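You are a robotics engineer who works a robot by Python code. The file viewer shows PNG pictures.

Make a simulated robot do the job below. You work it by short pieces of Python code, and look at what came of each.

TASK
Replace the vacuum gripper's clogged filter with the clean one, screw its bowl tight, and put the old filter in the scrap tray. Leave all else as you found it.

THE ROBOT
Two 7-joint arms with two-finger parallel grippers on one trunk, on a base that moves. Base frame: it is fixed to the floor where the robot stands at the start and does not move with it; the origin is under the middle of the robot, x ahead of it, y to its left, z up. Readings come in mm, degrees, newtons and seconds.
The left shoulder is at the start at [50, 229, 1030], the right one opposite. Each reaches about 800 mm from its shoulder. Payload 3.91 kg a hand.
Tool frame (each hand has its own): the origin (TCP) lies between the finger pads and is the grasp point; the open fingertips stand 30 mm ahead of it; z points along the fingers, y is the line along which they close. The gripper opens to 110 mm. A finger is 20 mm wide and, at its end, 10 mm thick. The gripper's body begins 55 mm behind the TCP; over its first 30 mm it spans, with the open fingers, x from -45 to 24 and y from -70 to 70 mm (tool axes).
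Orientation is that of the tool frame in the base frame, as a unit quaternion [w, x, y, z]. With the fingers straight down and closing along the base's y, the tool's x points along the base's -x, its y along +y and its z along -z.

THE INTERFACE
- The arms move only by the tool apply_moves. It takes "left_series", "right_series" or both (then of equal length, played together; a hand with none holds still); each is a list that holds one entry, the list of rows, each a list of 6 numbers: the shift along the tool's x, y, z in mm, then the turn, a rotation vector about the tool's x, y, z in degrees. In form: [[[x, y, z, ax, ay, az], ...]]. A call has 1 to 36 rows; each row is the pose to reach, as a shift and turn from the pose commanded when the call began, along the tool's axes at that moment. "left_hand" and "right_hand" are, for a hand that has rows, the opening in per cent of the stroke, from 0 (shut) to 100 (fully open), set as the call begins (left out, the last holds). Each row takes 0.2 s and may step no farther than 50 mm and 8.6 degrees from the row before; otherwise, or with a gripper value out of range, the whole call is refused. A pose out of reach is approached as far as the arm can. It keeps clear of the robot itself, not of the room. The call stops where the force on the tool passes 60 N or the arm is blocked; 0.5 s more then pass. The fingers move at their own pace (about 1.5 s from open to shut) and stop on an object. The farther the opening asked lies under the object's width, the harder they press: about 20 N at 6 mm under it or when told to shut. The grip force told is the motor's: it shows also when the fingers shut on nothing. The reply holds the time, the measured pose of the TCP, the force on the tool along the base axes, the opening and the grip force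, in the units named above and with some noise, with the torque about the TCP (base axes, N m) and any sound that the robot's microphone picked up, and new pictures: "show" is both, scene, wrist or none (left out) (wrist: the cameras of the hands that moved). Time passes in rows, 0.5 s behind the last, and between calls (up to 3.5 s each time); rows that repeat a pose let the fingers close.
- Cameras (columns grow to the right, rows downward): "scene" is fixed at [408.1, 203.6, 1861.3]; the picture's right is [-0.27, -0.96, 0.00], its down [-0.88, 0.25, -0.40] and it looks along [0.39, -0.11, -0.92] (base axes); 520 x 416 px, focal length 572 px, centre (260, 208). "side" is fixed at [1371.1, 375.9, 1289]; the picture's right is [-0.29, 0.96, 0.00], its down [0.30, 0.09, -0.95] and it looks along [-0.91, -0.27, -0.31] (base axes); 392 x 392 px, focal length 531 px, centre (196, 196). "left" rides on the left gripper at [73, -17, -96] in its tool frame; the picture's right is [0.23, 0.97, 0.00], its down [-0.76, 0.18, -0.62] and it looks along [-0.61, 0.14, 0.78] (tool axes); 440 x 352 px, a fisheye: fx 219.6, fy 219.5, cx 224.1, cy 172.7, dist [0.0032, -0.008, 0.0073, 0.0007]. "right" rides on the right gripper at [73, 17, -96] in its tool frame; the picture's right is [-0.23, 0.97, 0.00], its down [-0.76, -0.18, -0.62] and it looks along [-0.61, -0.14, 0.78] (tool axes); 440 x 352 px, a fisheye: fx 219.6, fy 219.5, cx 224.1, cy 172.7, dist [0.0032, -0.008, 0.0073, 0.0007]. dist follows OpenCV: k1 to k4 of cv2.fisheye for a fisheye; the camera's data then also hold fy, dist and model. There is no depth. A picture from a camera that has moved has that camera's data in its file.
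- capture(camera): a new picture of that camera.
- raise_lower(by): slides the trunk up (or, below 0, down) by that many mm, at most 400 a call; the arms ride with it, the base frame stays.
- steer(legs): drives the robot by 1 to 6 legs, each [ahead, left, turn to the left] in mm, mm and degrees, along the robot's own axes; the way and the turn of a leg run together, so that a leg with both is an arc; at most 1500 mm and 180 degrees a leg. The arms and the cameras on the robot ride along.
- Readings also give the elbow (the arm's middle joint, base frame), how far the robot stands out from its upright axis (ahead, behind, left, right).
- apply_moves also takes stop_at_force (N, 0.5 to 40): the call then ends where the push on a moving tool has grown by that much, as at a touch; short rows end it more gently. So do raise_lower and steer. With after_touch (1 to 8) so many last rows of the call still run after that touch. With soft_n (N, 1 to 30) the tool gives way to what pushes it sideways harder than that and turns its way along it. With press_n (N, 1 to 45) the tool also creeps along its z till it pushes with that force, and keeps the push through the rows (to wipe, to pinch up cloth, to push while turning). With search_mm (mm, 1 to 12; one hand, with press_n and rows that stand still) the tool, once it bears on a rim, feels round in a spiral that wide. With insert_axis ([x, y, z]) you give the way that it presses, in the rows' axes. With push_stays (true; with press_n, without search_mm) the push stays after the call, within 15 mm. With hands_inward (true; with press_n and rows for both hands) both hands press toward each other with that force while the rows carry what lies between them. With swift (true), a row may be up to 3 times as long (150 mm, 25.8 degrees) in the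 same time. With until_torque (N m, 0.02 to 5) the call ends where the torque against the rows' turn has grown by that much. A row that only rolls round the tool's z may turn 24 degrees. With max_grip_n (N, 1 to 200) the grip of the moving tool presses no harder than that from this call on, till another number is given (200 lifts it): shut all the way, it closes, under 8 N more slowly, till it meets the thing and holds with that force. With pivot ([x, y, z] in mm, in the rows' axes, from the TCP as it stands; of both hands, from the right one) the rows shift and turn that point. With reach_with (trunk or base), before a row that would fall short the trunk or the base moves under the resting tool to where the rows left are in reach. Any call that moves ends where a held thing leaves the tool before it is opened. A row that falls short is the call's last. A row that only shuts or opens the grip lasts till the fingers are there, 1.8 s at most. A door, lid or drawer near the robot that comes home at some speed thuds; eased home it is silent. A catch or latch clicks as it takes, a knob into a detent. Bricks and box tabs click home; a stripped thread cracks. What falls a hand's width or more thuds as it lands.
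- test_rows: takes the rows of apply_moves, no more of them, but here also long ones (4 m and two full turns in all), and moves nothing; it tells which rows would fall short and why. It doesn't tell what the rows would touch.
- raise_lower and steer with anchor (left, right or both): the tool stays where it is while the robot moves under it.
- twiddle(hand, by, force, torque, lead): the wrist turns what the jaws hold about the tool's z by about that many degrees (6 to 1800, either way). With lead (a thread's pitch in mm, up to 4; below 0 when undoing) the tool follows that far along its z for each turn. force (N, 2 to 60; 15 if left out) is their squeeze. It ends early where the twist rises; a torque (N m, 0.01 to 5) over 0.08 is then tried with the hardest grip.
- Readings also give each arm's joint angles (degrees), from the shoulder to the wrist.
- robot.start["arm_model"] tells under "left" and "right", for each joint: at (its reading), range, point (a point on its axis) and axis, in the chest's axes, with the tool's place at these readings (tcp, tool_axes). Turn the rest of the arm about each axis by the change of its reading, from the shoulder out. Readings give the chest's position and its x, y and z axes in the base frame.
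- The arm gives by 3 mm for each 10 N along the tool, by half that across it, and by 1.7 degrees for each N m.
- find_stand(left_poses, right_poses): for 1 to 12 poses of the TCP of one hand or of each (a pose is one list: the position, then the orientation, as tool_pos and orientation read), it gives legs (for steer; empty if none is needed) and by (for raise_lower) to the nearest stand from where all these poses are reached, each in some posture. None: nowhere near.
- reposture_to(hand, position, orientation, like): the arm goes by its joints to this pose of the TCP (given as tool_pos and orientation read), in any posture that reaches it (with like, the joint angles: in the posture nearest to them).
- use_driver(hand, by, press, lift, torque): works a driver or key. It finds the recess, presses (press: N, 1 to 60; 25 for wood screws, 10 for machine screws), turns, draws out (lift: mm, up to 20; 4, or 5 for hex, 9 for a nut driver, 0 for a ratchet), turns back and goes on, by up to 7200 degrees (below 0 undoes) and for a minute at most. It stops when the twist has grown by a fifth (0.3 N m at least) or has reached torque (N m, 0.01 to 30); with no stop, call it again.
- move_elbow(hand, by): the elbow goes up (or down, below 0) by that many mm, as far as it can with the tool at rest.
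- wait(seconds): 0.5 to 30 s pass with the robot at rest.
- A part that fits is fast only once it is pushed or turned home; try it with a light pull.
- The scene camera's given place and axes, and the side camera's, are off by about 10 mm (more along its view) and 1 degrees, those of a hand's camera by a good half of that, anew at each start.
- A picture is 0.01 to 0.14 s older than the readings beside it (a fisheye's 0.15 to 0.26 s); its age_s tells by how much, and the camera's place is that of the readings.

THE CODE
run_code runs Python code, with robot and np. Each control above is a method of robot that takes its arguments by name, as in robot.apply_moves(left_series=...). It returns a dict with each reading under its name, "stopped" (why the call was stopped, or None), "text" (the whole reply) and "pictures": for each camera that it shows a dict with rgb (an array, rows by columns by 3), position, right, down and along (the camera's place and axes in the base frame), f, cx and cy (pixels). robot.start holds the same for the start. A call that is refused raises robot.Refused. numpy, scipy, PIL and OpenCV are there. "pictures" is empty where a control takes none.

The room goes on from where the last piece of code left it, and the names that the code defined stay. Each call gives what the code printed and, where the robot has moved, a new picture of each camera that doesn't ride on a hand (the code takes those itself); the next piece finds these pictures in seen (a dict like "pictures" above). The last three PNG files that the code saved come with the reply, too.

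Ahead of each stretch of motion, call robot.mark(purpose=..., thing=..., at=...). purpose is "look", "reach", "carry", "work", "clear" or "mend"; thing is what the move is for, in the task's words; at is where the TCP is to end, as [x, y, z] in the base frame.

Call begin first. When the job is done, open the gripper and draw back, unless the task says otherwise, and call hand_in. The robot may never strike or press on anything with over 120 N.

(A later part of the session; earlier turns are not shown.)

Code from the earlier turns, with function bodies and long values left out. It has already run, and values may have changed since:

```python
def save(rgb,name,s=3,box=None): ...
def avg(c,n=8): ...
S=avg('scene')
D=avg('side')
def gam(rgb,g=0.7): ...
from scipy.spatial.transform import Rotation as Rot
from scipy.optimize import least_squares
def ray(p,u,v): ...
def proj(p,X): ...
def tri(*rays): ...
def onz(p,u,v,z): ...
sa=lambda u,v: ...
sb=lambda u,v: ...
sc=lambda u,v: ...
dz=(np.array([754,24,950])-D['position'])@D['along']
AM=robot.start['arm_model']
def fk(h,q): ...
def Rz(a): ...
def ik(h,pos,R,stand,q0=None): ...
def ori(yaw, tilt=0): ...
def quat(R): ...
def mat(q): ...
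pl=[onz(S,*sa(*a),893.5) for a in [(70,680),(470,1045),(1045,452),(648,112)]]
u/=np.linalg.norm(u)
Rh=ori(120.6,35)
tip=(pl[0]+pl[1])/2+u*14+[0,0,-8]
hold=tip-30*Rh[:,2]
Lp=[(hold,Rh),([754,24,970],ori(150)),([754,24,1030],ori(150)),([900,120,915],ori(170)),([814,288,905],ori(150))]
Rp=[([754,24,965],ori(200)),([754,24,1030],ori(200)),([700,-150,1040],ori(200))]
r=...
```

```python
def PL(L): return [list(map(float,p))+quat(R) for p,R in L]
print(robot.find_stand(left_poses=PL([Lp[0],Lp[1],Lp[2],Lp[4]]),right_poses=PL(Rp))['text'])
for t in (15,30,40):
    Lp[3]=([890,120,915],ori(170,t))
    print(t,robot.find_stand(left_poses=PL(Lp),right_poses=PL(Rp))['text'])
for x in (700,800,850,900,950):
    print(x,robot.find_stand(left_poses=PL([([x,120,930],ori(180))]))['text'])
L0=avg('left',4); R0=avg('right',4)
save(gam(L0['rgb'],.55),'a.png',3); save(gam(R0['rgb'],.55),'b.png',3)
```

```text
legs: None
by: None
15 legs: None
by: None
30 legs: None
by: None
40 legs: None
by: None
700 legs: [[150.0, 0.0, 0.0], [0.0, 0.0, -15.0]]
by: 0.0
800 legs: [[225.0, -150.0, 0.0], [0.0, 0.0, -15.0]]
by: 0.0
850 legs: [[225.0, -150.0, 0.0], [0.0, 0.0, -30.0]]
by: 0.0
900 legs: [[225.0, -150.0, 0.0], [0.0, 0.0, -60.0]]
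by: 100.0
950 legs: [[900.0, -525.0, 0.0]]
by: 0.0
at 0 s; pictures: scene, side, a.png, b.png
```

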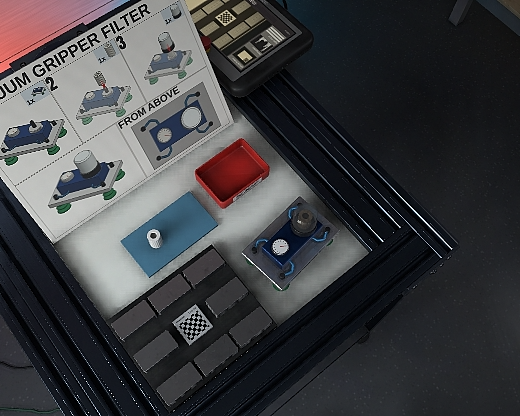

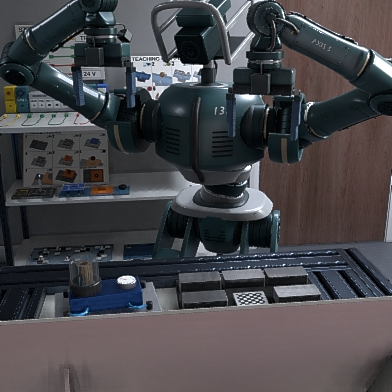

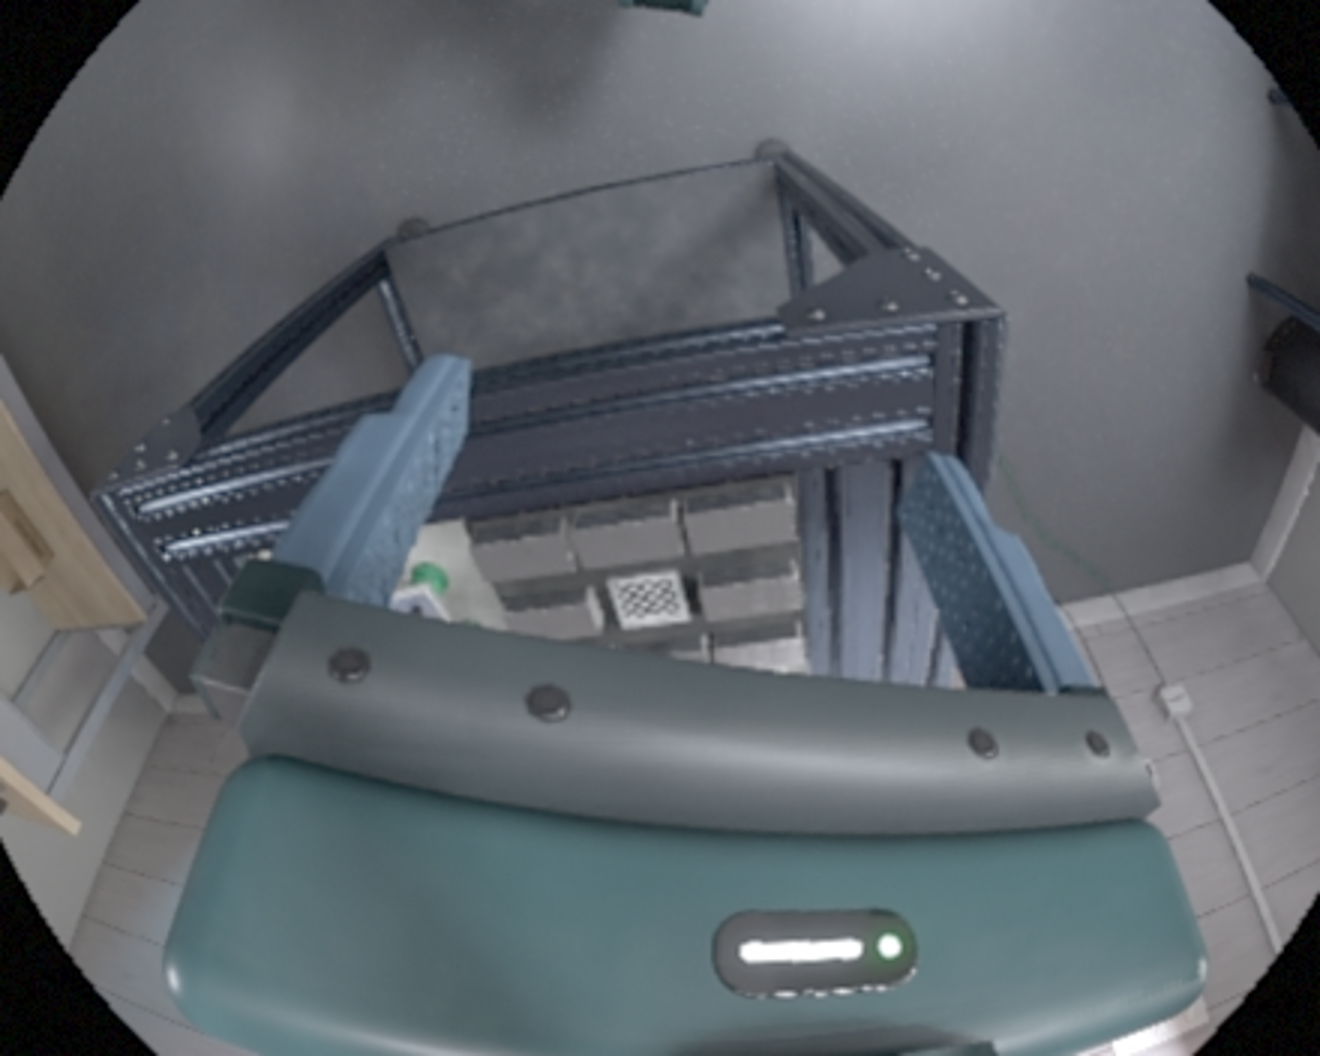

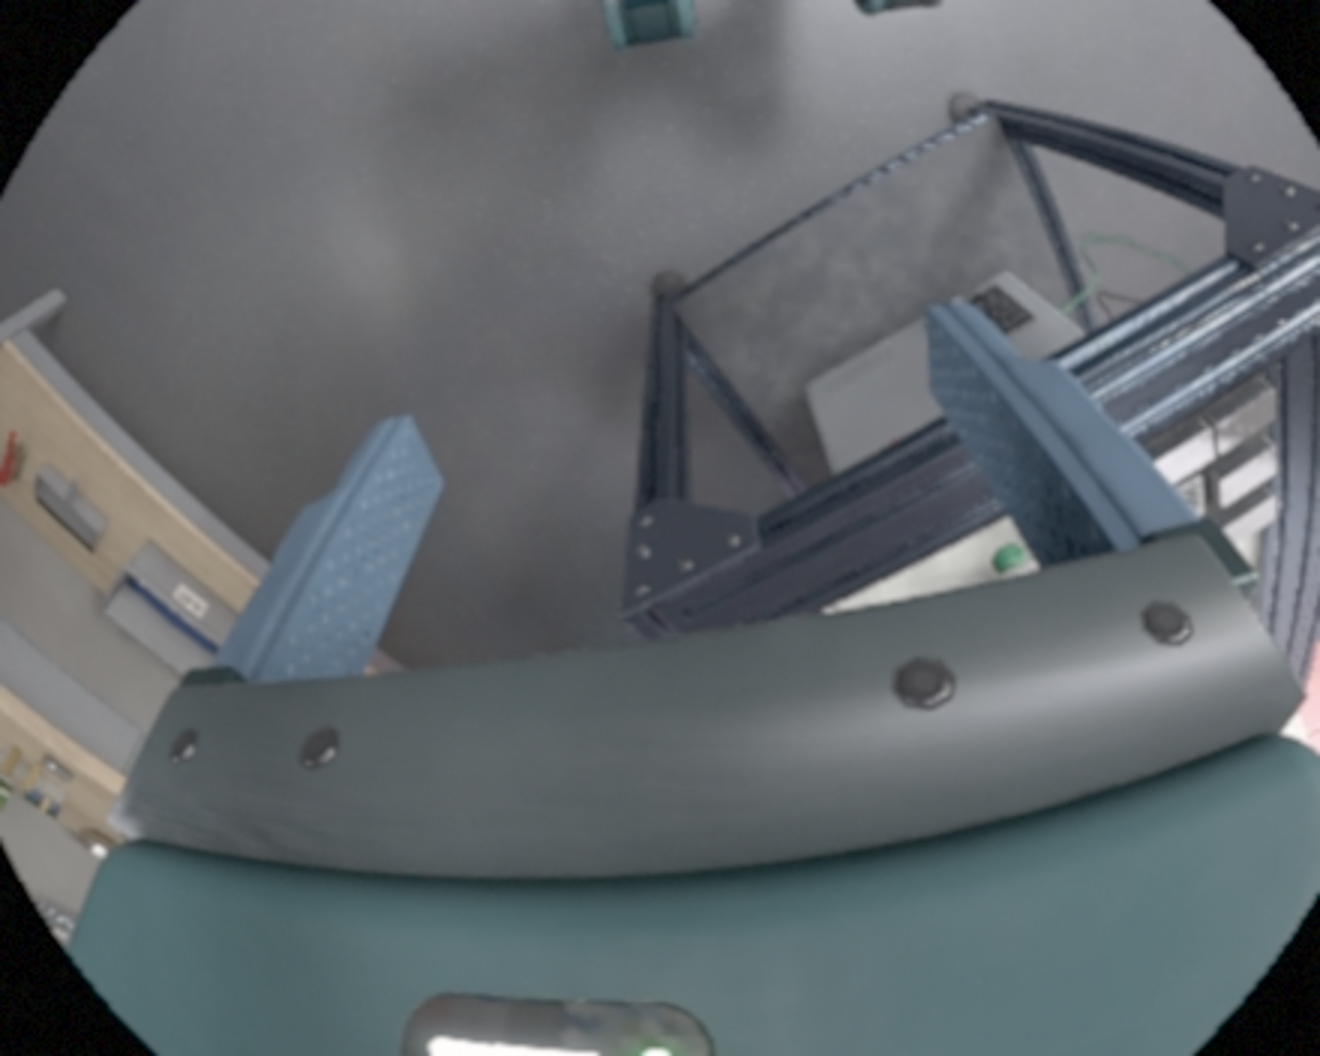

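```python
print('wheels',tri(ray(R0,900/3,8/3),ray(L0,665/3,10/3)),onz(R0,650/3,42/3,60),onz(R0,900/3,8/3,60),onz(L0,665/3,10/3,60))
print('castor R',tri(ray(R0,668/3,285/3),ray(L0,413/3,232/3)),'castor L',tri(ray(R0,963/3,105/3),ray(L0,772/3,152/3)))
print('top corner R',tri(ray(R0,622/3,618/3),ray(L0,95/3,497/3),ray(S,1378/3,735/3)))
print('top corner L',tri(ray(L0,1005/3,315/3),ray(S,510/3,1245/3)))
print('checker',tri(ray(L0,648/3,598/3),ray(S,578/3,975/3)),tri(ray(L0,648/3,598/3),ray(D,1003/4,1195/4)))
for n,L,R_ in [('hold+bowl',[Lp[0]],Rp[:2]),('bowl',None,Rp[:2]),('filter',Lp[1:3],None),('filter+clean',[Lp[1],Lp[2],Lp[4]],None),('allL',Lp,None),('filter+bowl',Lp[1:2],Rp[:1])]:
    kw={}
    if L: kw['left_poses']=PL(L)
    if R_: kw['right_poses']=PL(R_)
    print(n,robot.find_stand(**kw)['text'].replace('\n',' '))
```

```text
wheels (array([208.7, 160. , 382.5]), [9.2, 9.2]) [ 179.3 -154.8   60. ] [182.7 272.8  60. ] [187.9 148.8  60. ]
castor R (array([ 655.6, -235.7,  -15.5]), [9.6, 9.6]) castor L (array([379.8, 384.3,  12.3]), [6.5, 6.5])
top corner R (array([ 665.7, -272.6,  832.1]), [7.0, 5.9, 7.1])
top corner L (array([425.3, 333.6, 943.6]), [79.4, 79.4])
checker (array([653.7, 255.1, 836.6]), [5.3, 5.3]) (array([622. , 243.3, 869. ]), [0.7, 0.7])
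hold+bowl legs: [[225.0, -150.0, 0.0], [0.0, 0.0, 30.0]] by: 100.0
bowl legs: [[150.0, 75.0, 0.0], [0.0, 0.0, 30.0]] by: 100.0
filter legs: [[225.0, -150.0, 0.0]] by: 100.0
filter+clean legs: [[150.0, 0.0, 0.0], [0.0, 0.0, -30.0]] by: 100.0
allL legs: [[150.0, 0.0, 0.0], [0.0, 0.0, -30.0]] by: 100.0
filter+bowl legs: [[225.0, -150.0, 0.0], [0.0, 0.0, 15.0]] by: 100.0
at 0 s; pictures: scene, side
```

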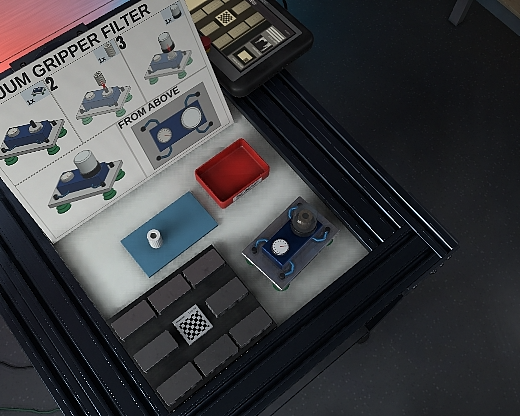

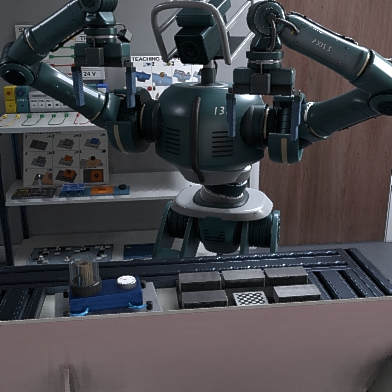

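```python
Lp=[(hold,Rh),([754,24,965],ori(140)),([754,24,1030],ori(140)),([890,125,925],ori(160,25)),([814,288,905],ori(140)),([814,288,960],ori(140))]
Rp=[([754,24,965],ori(90)),([754,24,1030],ori(90)),([690,-150,1040],ori(90))]
for st in [(228,-55,0,1130),(228,-55,4,1130),(220,-35,2,1130),(228,-55,2,1030)]:
    print(st)
    for p,R in Lp: print(' L',ik('left',p,R,st))
    for p,R in Rp: print(' R',ik('right',p,R,st))
print(onz(R0,220,2,0),onz(L0,220,2,0),onz(R0,260,2,0))
```

```text
(228, -55, 0, 1130)
 L (array([ 83.,  61., -93., 113.,  89., -48., -10.]), 0.0, array([ 443.,  436., 1108.]))
 L (array([ 96.,  21., -95.,  78.,  96., -89.,  17.]), 0.0, array([ 574.,  264., 1159.]))
 L (array([101.,  20., -91.,  75., 100., -95.,  16.]), 0.0, array([ 571.,  260., 1189.]))
 L (array([ 90.,  29., -97.,  64.,  86., -60.,  17.]), 0.0, array([ 559.,  307., 1128.]))
 L (array([ 90.,  41., -98.,  60.,  94., -83., -22.]), 0.0, array([ 525.,  363., 1129.]))
 L (array([ 96.,  41., -97.,  60.,  95., -89., -22.]), 0.0, array([ 523.,  364., 1151.]))
 R (array([ 101.,   -9., -105.,   51.,  -71.,   84.,  -33.]), 0.0, array([ 577., -218., 1181.]))
 R (array([ 107.,  -10., -103.,   48.,  -67.,   90.,  -35.]), 0.0, array([ 569., -213., 1214.]))
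 R (array([ 113.,   28., -102.,   94.,  -70.,   88.,  -26.]), 0.0, array([ 541., -411., 1235.]))
(228, -55, 4, 1130)
 L (array([ 81.,  55., -91., 109.,  89., -49., -12.]), 0.0, array([ 437.,  432., 1101.]))
 L (array([ 96.,  14., -95.,  72.,  96., -89.,  14.]), 0.0, array([ 561.,  255., 1160.]))
 L (array([101.,  13., -91.,  70., 100., -95.,  13.]), 0.0, array([ 558.,  250., 1190.]))
 L (array([ 90.,  22., -97.,  57.,  88., -60.,  14.]), 0.0, array([ 550.,  293., 1126.]))
 L (array([ 90.,  33., -98.,  53.,  95., -84., -25.]), 0.0, array([ 521.,  348., 1127.]))
 L (array([ 95.,  33., -97.,  53.,  96., -89., -24.]), 0.0, array([ 520.,  349., 1151.]))
 R (array([ 101.,   -2., -106.,   58.,  -72.,   83.,  -28.]), 0.0, array([ 595., -229., 1186.]))
 R (array([ 108.,   -3., -104.,   55.,  -67.,   89.,  -30.]), 0.0, array([ 586., -226., 1220.]))
 R (array([ 113.,   34., -102.,   98.,  -71.,   89.,  -23.]), 0.0, array([ 553., -418., 1230.]))
(220, -35, 2, 1130)
 L (array([ 82.,  54., -92., 109.,  87., -49.,  -8.]), 0.0, array([ 449.,  442., 1102.]))
 L (array([ 96.,  13., -95.,  70.,  97., -89.,  15.]), 0.0, array([ 565.,  258., 1160.]))
 L (array([101.,  12., -92.,  68., 100., -95.,  14.]), 0.0, array([ 561.,  253., 1191.]))
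 L (array([ 90.,  21., -97.,  57.,  87., -60.,  16.]), 0.0, array([ 554.,  300., 1127.]))
 L (array([ 90.,  34., -98.,  54.,  95., -84., -22.]), 0.0, array([ 524.,  362., 1127.]))
 L (array([ 95.,  34., -97.,  55.,  96., -89., -22.]), 0.0, array([ 523.,  363., 1152.]))
 R (array([ 101.,   -2., -105.,   57.,  -72.,   83.,  -32.]), 0.0, array([ 581., -220., 1184.]))
 R (array([ 107.,   -3., -104.,   54.,  -68.,   89.,  -34.]), 0.0, array([ 573., -216., 1217.]))
 R (array([ 112.,   33., -101.,   96.,  -72.,   89.,  -28.]), 0.0, array([ 535., -407., 1228.]))
(228, -55, 2, 1030)
 L (array([ 90.,  58., -83., 112.,  98., -62.,  -9.]), 0.0, array([ 440.,  435., 1033.]))
 L (array([104.,  16., -90.,  70., 102., -99.,  13.]), 0.0, array([ 562.,  250., 1106.]))
 L (array([ 110.,   13.,  -87.,   63.,  105., -105.,   11.]), 0.0, array([ 556.,  234., 1137.]))
 L (array([ 99.,  25., -93.,  60.,  91., -70.,  14.]), 0.0, array([ 553.,  298., 1072.]))
 L (array([ 99.,  37., -96.,  55.,  96., -94., -24.]), 0.0, array([ 522.,  353., 1071.]))
 L (array([ 104.,   34.,  -95.,   51.,   97., -100.,  -25.]), 0.0, array([ 524.,  343., 1095.]))
 R (array([ 110.,   -7., -102.,   48.,  -65.,   93.,  -34.]), 0.0, array([ 571., -214., 1132.]))
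 R (array([ 115.,  -11., -100.,   37.,  -63.,  101.,  -39.]), 0.0, array([ 556., -193., 1155.]))
 R (array([ 123.,   28., -100.,   87.,  -61.,   97.,  -29.]), 0.0, array([ 529., -400., 1183.]))
[ 114.1 -123.5    0. ] [177.  137.2   0. ] [153.5  78.3   0. ]
at 0 s; pictures: none, as the robot has not moved
```

```python
robot.mark(purpose='reach',thing="vacuum gripper's bowl",at=[754,24,965])
r=robot.raise_lower(by=100); print(r['text'])
r=robot.steer(legs=[[221,-43,2]]); print(r['text'])
last=r
L1=avg('left',4); R1=avg('right',4)
save(gam(L1['rgb'],.6),'a.png',3); save(gam(R1['rgb'],.6),'b.png',3)
```

```text
time_s: 1.8
left_tool_pos: [364.3, 203.0, 1198.1]
left_orientation: [0.0, 0.0, 1.0, 0.0]
left_wrist_force: [0.1, -0.2, -0.1]
left_moment: [0.05, 0.03, -0.01]
left_width: 110.0
left_grip_force: 0.1
left_joint angles: [121.4, 46.4, -79.6, 103.7, 121.5, -115.2, 66.6]
left_elbow: [245.7, 438.8, 1250.6]
right_tool_pos: [317.9, -152.7, 1240.0]
right_orientation: [0.0, 0.0, 1.0, 0.0]
right_wrist_force: [-0.1, -0.2, -0.4]
right_moment: [0.01, 0.05, -0.02]
right_width: 110.1
right_grip_force: 0.0
right_joint angles: [128.4, 39.0, -77.4, 103.4, -48.7, 115.2, -102.4]
right_elbow: [248.0, -408.6, 1287.8]
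trunk travel left (down, up): [-350.0, 153.0]
robot x, y, heading: [-1.6, -4.2, 0.3]
stands out: [410.0, 295.0, 506.0, 474.0]
chest position: [-0.5, -0.8, 1129.9]
chest axes: [[1.0, 0.0, -0.0002], [0.0, 1.0, 0.0], [0.0002, 0.0, 1.0]]
time_s: 3.8
left_tool_pos: [580.0, 177.5, 1199.4]
left_orientation: [0.0, -0.018, 1.0, 0.0]
left_wrist_force: [-0.4, 0.3, 0.1]
left_moment: [-0.04, -0.01, -0.02]
left_width: 110.0
left_grip_force: 0.1
left_joint angles: [121.4, 46.4, -79.5, 103.7, 121.6, -115.2, 66.6]
left_elbow: [447.3, 408.9, 1250.7]
right_tool_pos: [545.9, -179.8, 1238.9]
right_orientation: [0.0, -0.019, 1.0, -0.001]
right_wrist_force: [0.4, 0.3, -0.5]
right_moment: [0.03, -0.02, 0.03]
right_width: 110.1
right_grip_force: 0.0
right_joint angles: [128.4, 39.0, -77.4, 103.3, -48.7, 115.2, -102.5]
right_elbow: [486.2, -440.7, 1288.0]
trunk travel left (down, up): [-349.0, 154.0]
robot x, y, heading: [223.8, -40.6, 2.2]
stands out: [410.0, 295.0, 506.0, 474.0]
chest position: [223.8, -38.2, 1130.9]
chest axes: [[0.9993, 0.037, -0.0003], [-0.037, 0.9993, 0.0], [0.0003, 0.0, 1.0]]
at 4 s; pictures: scene, side, a.png, b.png
```

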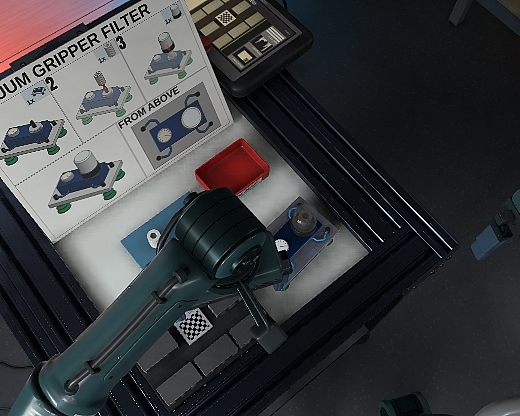

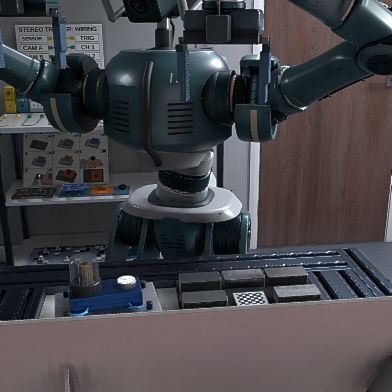

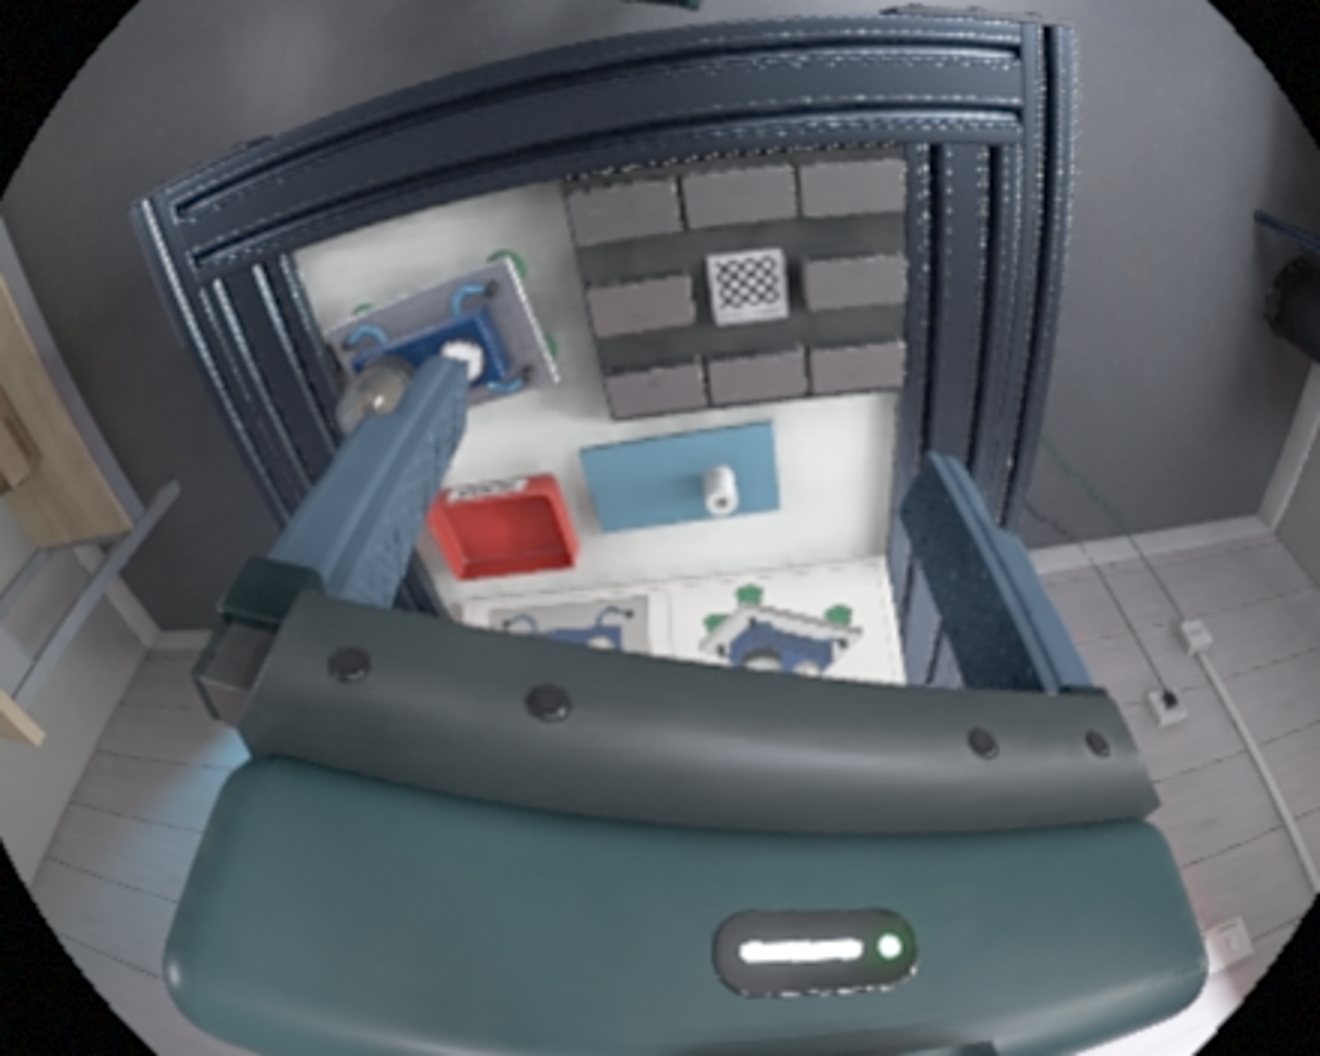

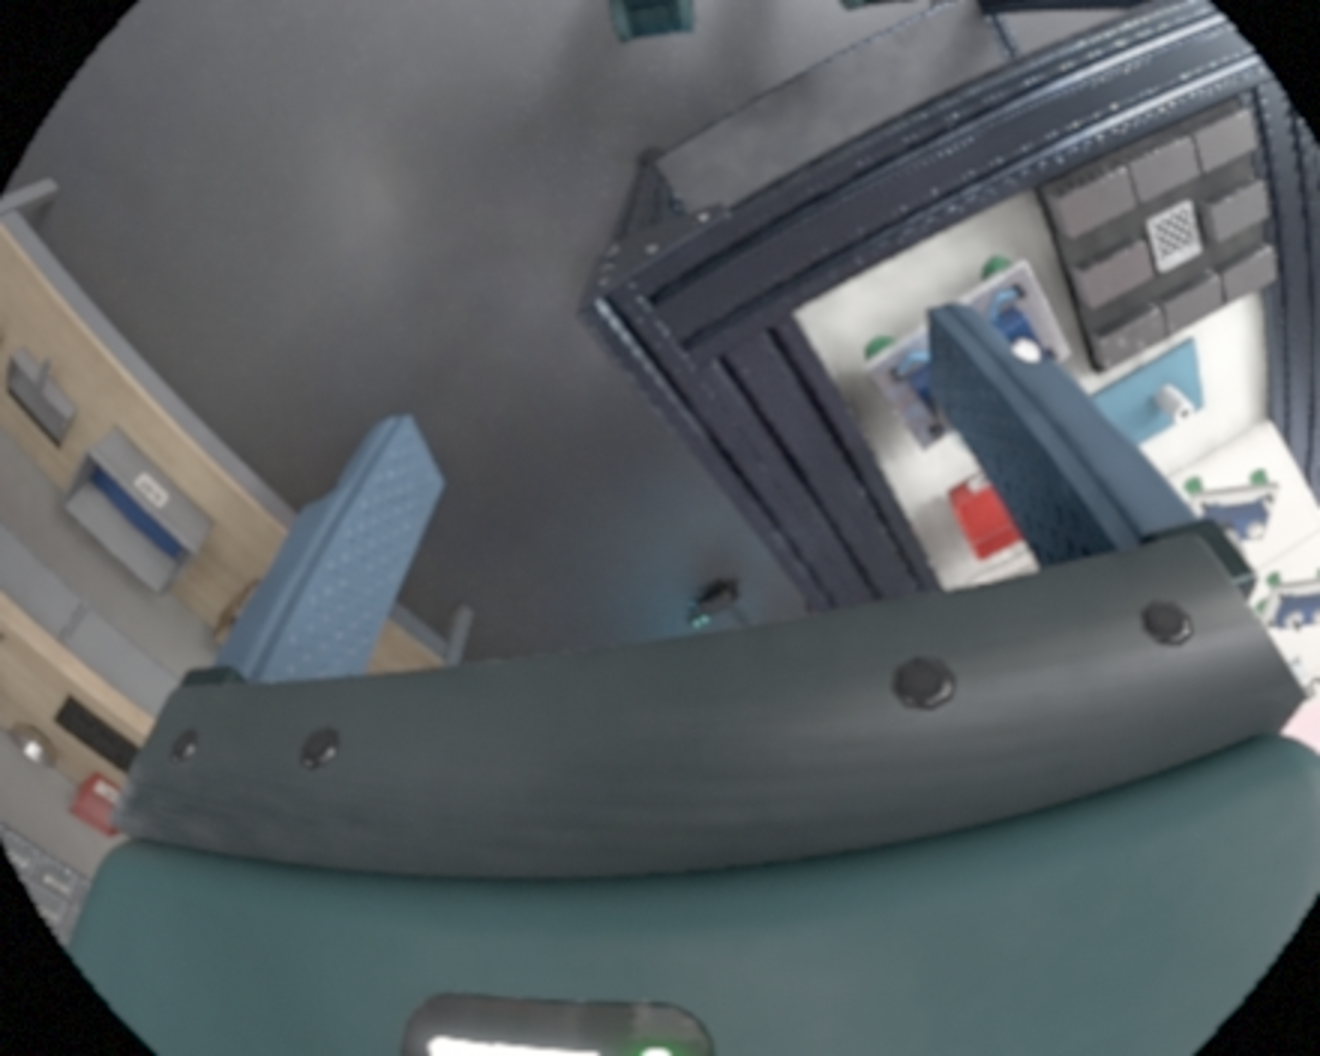

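```python
r=robot.capture(camera='left'); print(r.keys()); print(r['text'])
L1=avg('left',8); R1=avg('right',8)
save(gam(L1['rgb'],.8),'a.png',8,(95,65,285,205)); save(gam(R1['rgb'],.8),'b.png',8,(270,45,420,195))
```

```text
dict_keys(['stopped', 'text', 'taken', 'pictures'])
taken
at 4 s; pictures: a.png, b.png
```

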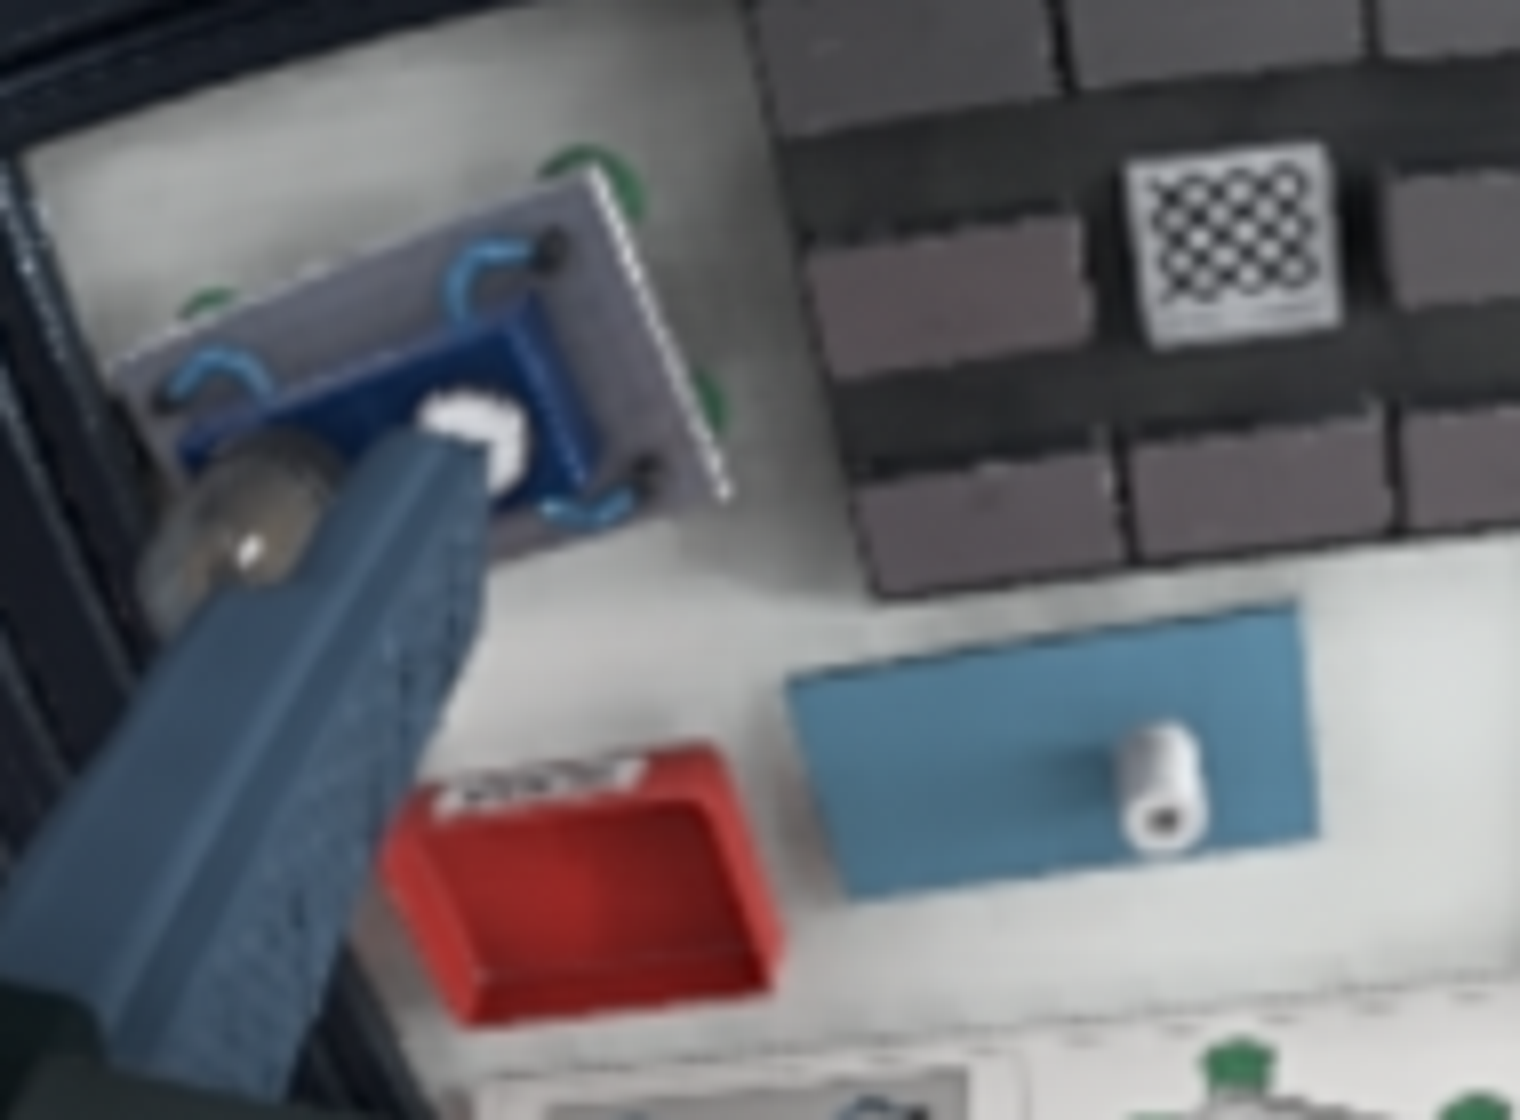

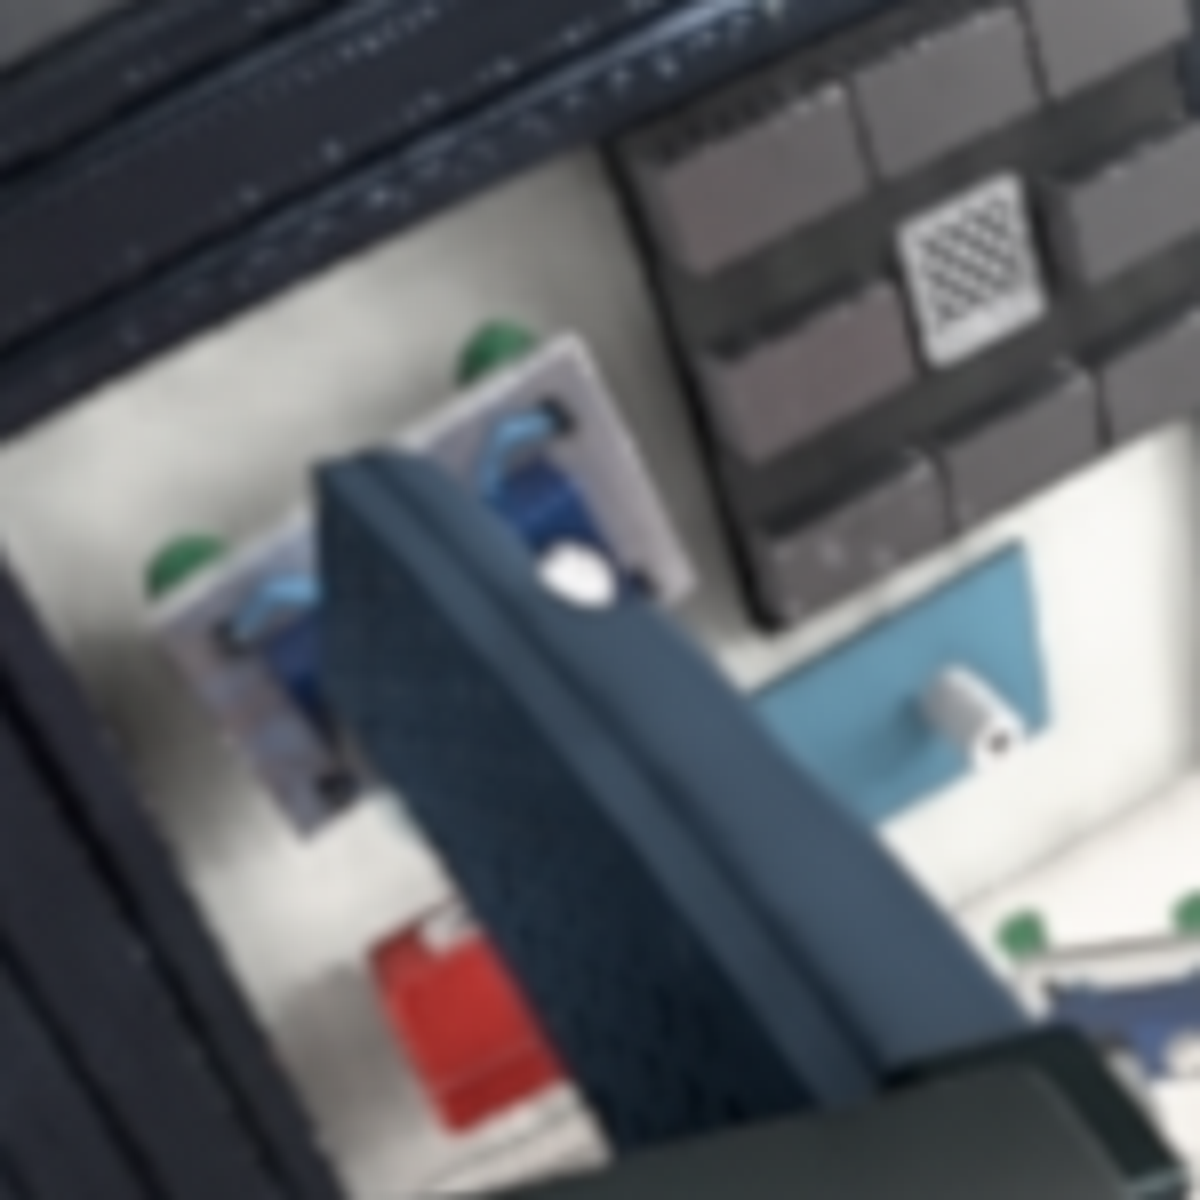

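```python
la=lambda u,v:(95+u/8,65+v/8); ra=lambda u,v:(270+u/8,45+v/8)
OBS={}  # name -> list of (camname,picture,u,v)
def ob(n,c,p,uv): OBS.setdefault(n,[]).append((c,p,uv[0],uv[1]))
for n,a in [('pFH',(70,680)),('pNH',(470,1045)),('pNL',(1045,452)),('pFL',(648,112)),('gauge',(455,620)),('oldtop',(705,307)),('bFH',(275,618)),('bNH',(477,803))]: ob(n,'scene',S,sa(*a))
for n,a in [('pNH',(968,378)),('pNL',(92,480)),('gauge',(733,360)),('oldtop',(350,212)),('bFH',(868,455)),('bNH',(835,325))]: ob(n,'side',D,sb(*a))
for n,a in [('m1',(87,890)),('m2',(635,487)),('m3',(865,757)),('m4',(315,1180)),('newtop',(347,845))]: ob(n,'scene',S,sc(*a))
ob('chk','scene',S,(578/3,975/3)); ob('chk','side',D,(1003/4,1195/4))
for n,a in [('pFH',(730,497)),('pNH',(594,168)),('pNL',(108,368)),('m1',(1320,838)),('m2',(848,902)),('m3',(787,684)),('m4',(1300,603)),('newtop',(1163,820)),('chk',(1233,245)),('bFH',(585,490)),('bNH',(513,338))]: ob(n,'left',L1,la(*a))
for n,a in [('pFH',(697,583)),('pNH',(572,335)),('pNL',(148,622)),('pFL',(305,842)),('m1',(1050,722)),('m4',(1022,540)),('newtop',(998,741)),('chk',(973,270)),('gauge',(577,576))]: ob(n,'right',R1,ra(*a))
for n,o in OBS.items():
    h=[ray(p,u_,v) for c,p,u_,v in o if c in('left','right')]
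    print(n,tri(*[ray(p,u_,v) for c,p,u_,v in o]), tri(*h) if len(h)>1 else '')
def corr(p,d):
    A=np.stack([p['right'],p['down'],p['along']],1); q=dict(p)
    q['position']=p['position']+A@d[:3]; B=A@Rot.from_rotvec(np.radians(d[3:])).as_matrix()
    q['right'],q['down'],q['along']=B[:,0],B[:,1],B[:,2]; return q
CAM=['scene','side','left','right']
def BA(extra=None,verbose=True):
    names=[n for n in OBS if len(OBS[n])>1]
    x0=np.r_[np.zeros(24),np.concatenate([tri(*[ray(p,a,b) for c,p,a,b in OBS[n]])[0] for n in names])]
    sg=np.r_[[6,6,10,.6,.6,.6]*2,[3,3,4,.35,.35,.35]*2]
    def f(x):
        C={c:x[6*i:6*i+6] for i,c in enumerate(CAM)}; X={n:x[24+3*i:27+3*i] for i,n in enumerate(names)}
        res=[x[:24]/sg]
        for n in names:
            for c,p,a,b in OBS[n]: res.append((proj(corr(p,C[c]),X[n])[0]-[a,b])/0.6)
        if extra: res.append(extra(C,X))
        return np.concatenate(res)
    s=least_squares(f,x0,loss='soft_l1',f_scale=2); x=s.x
    cov=np.linalg.inv(s.jac.T@s.jac); sd=np.sqrt(np.diag(cov))
    C={c:x[6*i:6*i+6] for i,c in enumerate(CAM)}; X={n:x[24+3*i:27+3*i] for i,n in enumerate(names)}
    if verbose:
        for c in CAM: print(c,C[c].round(2))
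        for i,n in enumerate(names): print(n,X[n].round(1),sd[24+3*i:27+3*i].round(1),[round(float(np.linalg.norm(proj(corr(p,C[c]),X[n])[0]-[a,b])),1) for c,p,a,b in OBS[n]])
    return C,X
def level(C,X):
    return np.r_[[(X[a][2]-X['pFH'][2])/.5 for a in('pNH','pNL','pFL')],[(X[a][2]-X['m1'][2])/.5 for a in('m2','m3','m4')]]
C,X=BA(level)
```

```text
pFH (array([740.3, 138.5, 863.9]), [10.9, 6.0, 10.3]) (array([728.5, 133.4, 875.2]), [4.7, 4.7])
pNH (array([647.5,  85. , 882.6]), [14.6, 4.8, 1.3, 14.1]) (array([645.1,  82.4, 871.4]), [6.5, 6.5])
pNL (array([726.8, -48. , 880.9]), [14.0, 6.1, 2.8, 15.8]) (array([729.8, -53.2, 862.8]), [7.5, 7.5])
pFL (array([834.8,   3.9, 841.4]), [7.6, 7.6]) 
gauge (array([711.6,  71.2, 915.6]), [15.0, 5.4, 14.9]) 
oldtop (array([754.2,  24.4, 960.7]), [1.1, 1.1]) 
bFH (array([728. , 102. , 914.5]), [8.6, 2.9, 8.1]) 
bNH (array([687.9,  78.9, 916.1]), [6.0, 2.0, 5.5]) 
m1 (array([836.8, 354.4, 828.9]), [11.9, 8.7, 11.0]) (array([812.2, 334.3, 854.1]), [2.6, 2.6])
m2 (array([944.5, 204.1, 778. ]), [2.7, 2.7]) 
m3 (array([856.3, 163.8, 772.2]), [3.3, 3.3]) 
m4 (array([751. , 314.8, 829.7]), [12.1, 8.3, 10.5]) (array([733.3, 298.8, 851.4]), [3.3, 3.3])
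newtop (array([815.5, 288.4, 867.8]), [11.5, 8.2, 10.5]) (array([794.3, 273.5, 888.3]), [2.8, 2.8])
chk (array([632.7, 246.8, 870.1]), [16.5, 5.1, 5.2, 12.5]) (array([628. , 242.3, 866. ]), [5.9, 5.9])
scene [ 1.96  4.05  6.56 -0.62  0.84 -0.27]
side [ 1.31  1.93 -9.39 -0.47 -0.17  0.17]
left [-1.000e-02 -2.260e+00 -1.177e+01  6.000e-02 -1.500e-01  6.900e-01]
right [ 1.55  2.81  5.77 -0.19 -0.04 -0.12]
pFH [728.6 129.7 873.2] [4.5 3.2 6.6] [0.3, 0.1, 0.5]
pNH [643.6  79.3 873.2] [4.1 3.  6.6] [0.5, 0.5, 0.2, 0.3]
pNL [723.  -55.6 873.1] [4.5 3.2 6.6] [0.3, 0.1, 0.4, 0.8]
pFL [808.4  -5.4 873.1] [5.1 3.2 6.6] [0.3, 0.4]
gauge [708.7  64.3 907.6] [4.3 3.  6.1] [0.6, 0.4, 1.8]
oldtop [741.5  11.1 943.3] [4.4 3.  5.9] [0.1, 0.1]
bFH [720.9  93.4 900. ] [4.3 3.  6.1] [0.0, 0.1, 0.2]
bNH [679.7  69.6 900.8] [4.2 3.  6.3] [0.8, 0.2, 1.0]
m1 [820.8 339.  843.3] [5.6 4.7 7.7] [0.1, 0.1, 0.3]
m2 [887.7 192.3 843.3] [6.1 3.8 7.7] [0.2, 0.3]
m3 [804.8 156.  843.3] [5.3 3.5 7.7] [0.1, 0.2]
m4 [737.8 301.7 843.3] [4.9 4.3 7.7] [0.0, 0.3, 0.3]
newtop [800.3 275.3 881. ] [5.3 4.1 7.4] [0.1, 0.3, 0.1]
chk [629.  243.9 860.1] [4.1 3.7 6.6] [0.6, 0.3, 0.2, 0.3]
at 4 s; pictures: none, as the robot has not moved
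```

```python
from scipy.spatial.transform import Slerp
def avg(c,n=8):
    L=[robot.capture(camera=c)['pictures'][c] for i in range(n)]
    p=dict(L[-1]); p['rgb']=np.mean([l['rgb'].astype(float) for l in L],0)
    for k in ('position','right','down','along'): p[k]=np.mean([l[k] for l in L],0)
    p['sd']=np.std([l['position'] for l in L],0)
    return p
CMD={h:(np.array(last[h+'_tool_pos'],float),mat(last[h+'_orientation'])) for h in('left','right')}
def path(h,way,n=None,v=40,w=7.5,ease=True):
    """way: list of (pos,R); rounded polyline, eased; returns list of poses"""
    pts=[CMD[h]]+[(np.array(p,float),R) for p,R in way]
    d=[max(np.linalg.norm(b[0]-a[0])/v,np.degrees(Rot.from_matrix(a[1].T@b[1]).magnitude())/w,1e-6) for a,b in zip(pts,pts[1:])]
    s=np.r_[0,np.cumsum(d)]
    m=max(1,int(np.ceil(s[-1]+(1.5 if ease and s[-1]>1.5 else 0))))
    n=max(n or 0,m)
    wt=np.ones(n)
    if ease and n>=4: wt[0]=.5; wt[-1]=.35; wt[-2]=.75
    t=np.clip(np.cumsum(wt)/wt.sum()*s[-1],0,s[-1])
    sl=Slerp(s,Rot.from_matrix([p[1] for p in pts])); Pp=np.array([p[0] for p in pts])
    return [(np.array([np.interp(x,s,Pp[:,k]) for k in range(3)]),sl(x).as_matrix()) for x in t]
def rows(h,poses):
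    p0,R0_=CMD[h]
    return [[float(round(x,3)) for x in np.r_[R0_.T@(p-p0),np.degrees(Rot.from_matrix(R0_.T@R).as_rotvec())]] for p,R in poses]
def brief(r,hs=('left','right')):
    print('t',r['time_s'],'stopped',r['stopped'])
    for h in hs:
        R=mat(r[h+'_orientation'])
        print(h,r[h+'_tool_pos'],'cmd',CMD[h][0].round(1),'yaw',round(np.degrees(np.arctan2(R[1,0],R[0,0])),1),'z',R[:,2].round(3),'F',r[h+'_wrist_force'],'M',r[h+'_moment'],'w',r[h+'_width'],'g',r[h+'_grip_force'],'q',r[h+'_joint angles'])
    for l in r['text'].split('\n'):
        if not l.startswith(('left_','right_','time_s','trunk','robot x','stands','chest')): print('  >',l)
def play(left=None,right=None,test=False,**kw):
    global last
    if left is not None: kw['left_series']=[rows('left',left)]
    if right is not None: kw['right_series']=[rows('right',right)]
    if test: 
        print(robot.test_rows(**{k:v for k,v in kw.items() if k.endswith('series')})['text']); return
    r=robot.apply_moves(**kw); last=r
    for h,ps in(('left',left),('right',right)):
        if ps is not None:
            CMD[h]=ps[-1] if not r['stopped'] else (np.array(r[h+'_tool_pos'],float),mat(r[h+'_orientation']))
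    brief(r); return r
def holdpose(X,tilt=35,s=14,dz=-8):
    u=(X['pNL']-X['pNH']+X['pFL']-X['pFH']); u[2]=0; u/=np.linalg.norm(u)
    R=ori(np.degrees(np.arctan2(-u[1],-u[0])),tilt)
    tip=(X['pFH']+X['pNH'])/2+u*s+[0,0,dz]
    return tip-30*R[:,2],R
hp,hR=holdpose(X); print(hp)
lp=path('left',[(hp-60*hR[:,2]+[0,0,35],hR)],n=14)
rp=path('right',[([738,5,1050],ori(90))],n=14); print(len(lp),len(rp))
if len(lp)!=len(rp):
    n=max(len(lp),len(rp)); lp=path('left',[(hp-60*hR[:,2]+[0,0,35],hR)],n=n); rp=path('right',[([738,5,1050],ori(90))],n=n)
play(lp,rp,test=True)
for a,b in zip(lp,rp): print(a[0].round(),b[0].round(),np.linalg.norm(a[0]-b[0]).round(), np.linalg.norm((a[0]-96*a[1][:,2])-(b[0]+b[1]@[73,17,-96])).round())
```

```text
[684.45792639 107.26212019 889.73031128]
14 14
every row is in reach
[ 583.  176. 1190.] [ 554. -172. 1231.] 352.0 348.0
[ 590.  173. 1173.] [ 569. -158. 1216.] 334.0 321.0
[ 597.  169. 1155.] [ 584. -143. 1201.] 316.0 295.0
[ 604.  166. 1137.] [ 599. -128. 1186.] 299.0 270.0
[ 611.  163. 1119.] [ 615. -114. 1171.] 282.0 247.0
[ 618.  160. 1101.] [ 630.  -99. 1156.] 265.0 226.0
[ 625.  157. 1083.] [ 645.  -84. 1141.] 249.0 208.0
[ 632.  153. 1065.] [ 660.  -70. 1126.] 233.0 194.0
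[ 639.  150. 1047.] [ 675.  -55. 1111.] 218.0 183.0
[ 646.  147. 1029.] [ 691.  -40. 1096.] 204.0 177.0
[ 652.  144. 1011.] [ 706.  -26. 1081.] 191.0 175.0
[659. 140. 994.] [ 721.  -11. 1066.] 179.0 177.0
[665. 138. 980.] [ 733.   -0. 1055.] 171.0 181.0
[667. 137. 974.] [ 738.    5. 1050.] 168.0 183.0
at 4 s; pictures: scene, side
```

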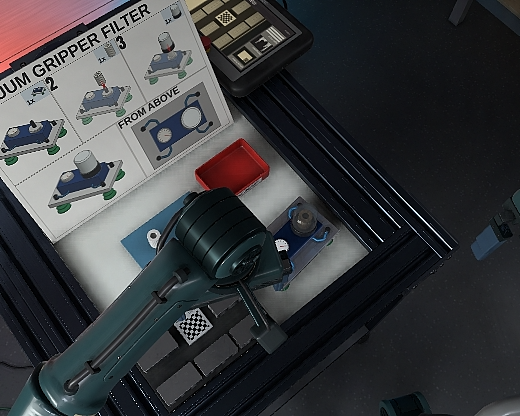

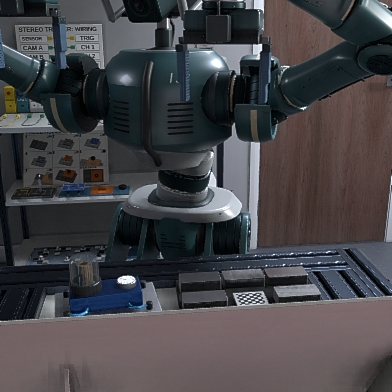

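```python
robot.mark(purpose='reach',thing="vacuum gripper and its bowl",at=[738,5,1050])
r=play(lp,rp,right_hand=62)
L2=avg('left'); R2=avg('right'); print(L2['sd'],R2['sd'])
save(gam(L2['rgb'],.7),'a.png',3.5); save(gam(R2['rgb'],.7),'b.png',3.5)
```

```text
t 7.0 stopped None
left [666.1, 135.5, 973.6] cmd [667.  136.9 973.9] yaw 120.6 z [ 0.296 -0.494 -0.818] F [-0.5, -0.1, -0.7] M [0.01, 0.04, 0.01] w 110.0 g 0.0 q [84.3, 61.5, -83.6, 118.3, 91.3, -57.6, -5.7]
right [739.3, 5.8, 1049.7] cmd [ 738.    5. 1050.] yaw 90.0 z [-0.006  0.003 -1.   ] F [0.1, -0.4, 0.6] M [0.01, 0.01, -0.02] w 68.7 g 0.1 q [114.9, 0.3, -110.7, 61.9, -58.2, 85.4, -32.4]
  > left joints allow a turn about the tool's z of: [160.0, -170.0]
  > right joints allow a turn about the tool's z of: [220.0, -140.0]
[0.00000000e+00 2.84217094e-14 1.13686838e-13] [1.13686838e-13 1.42108547e-14 0.00000000e+00]
at 7 s; pictures: scene, side, a.png, b.png
```

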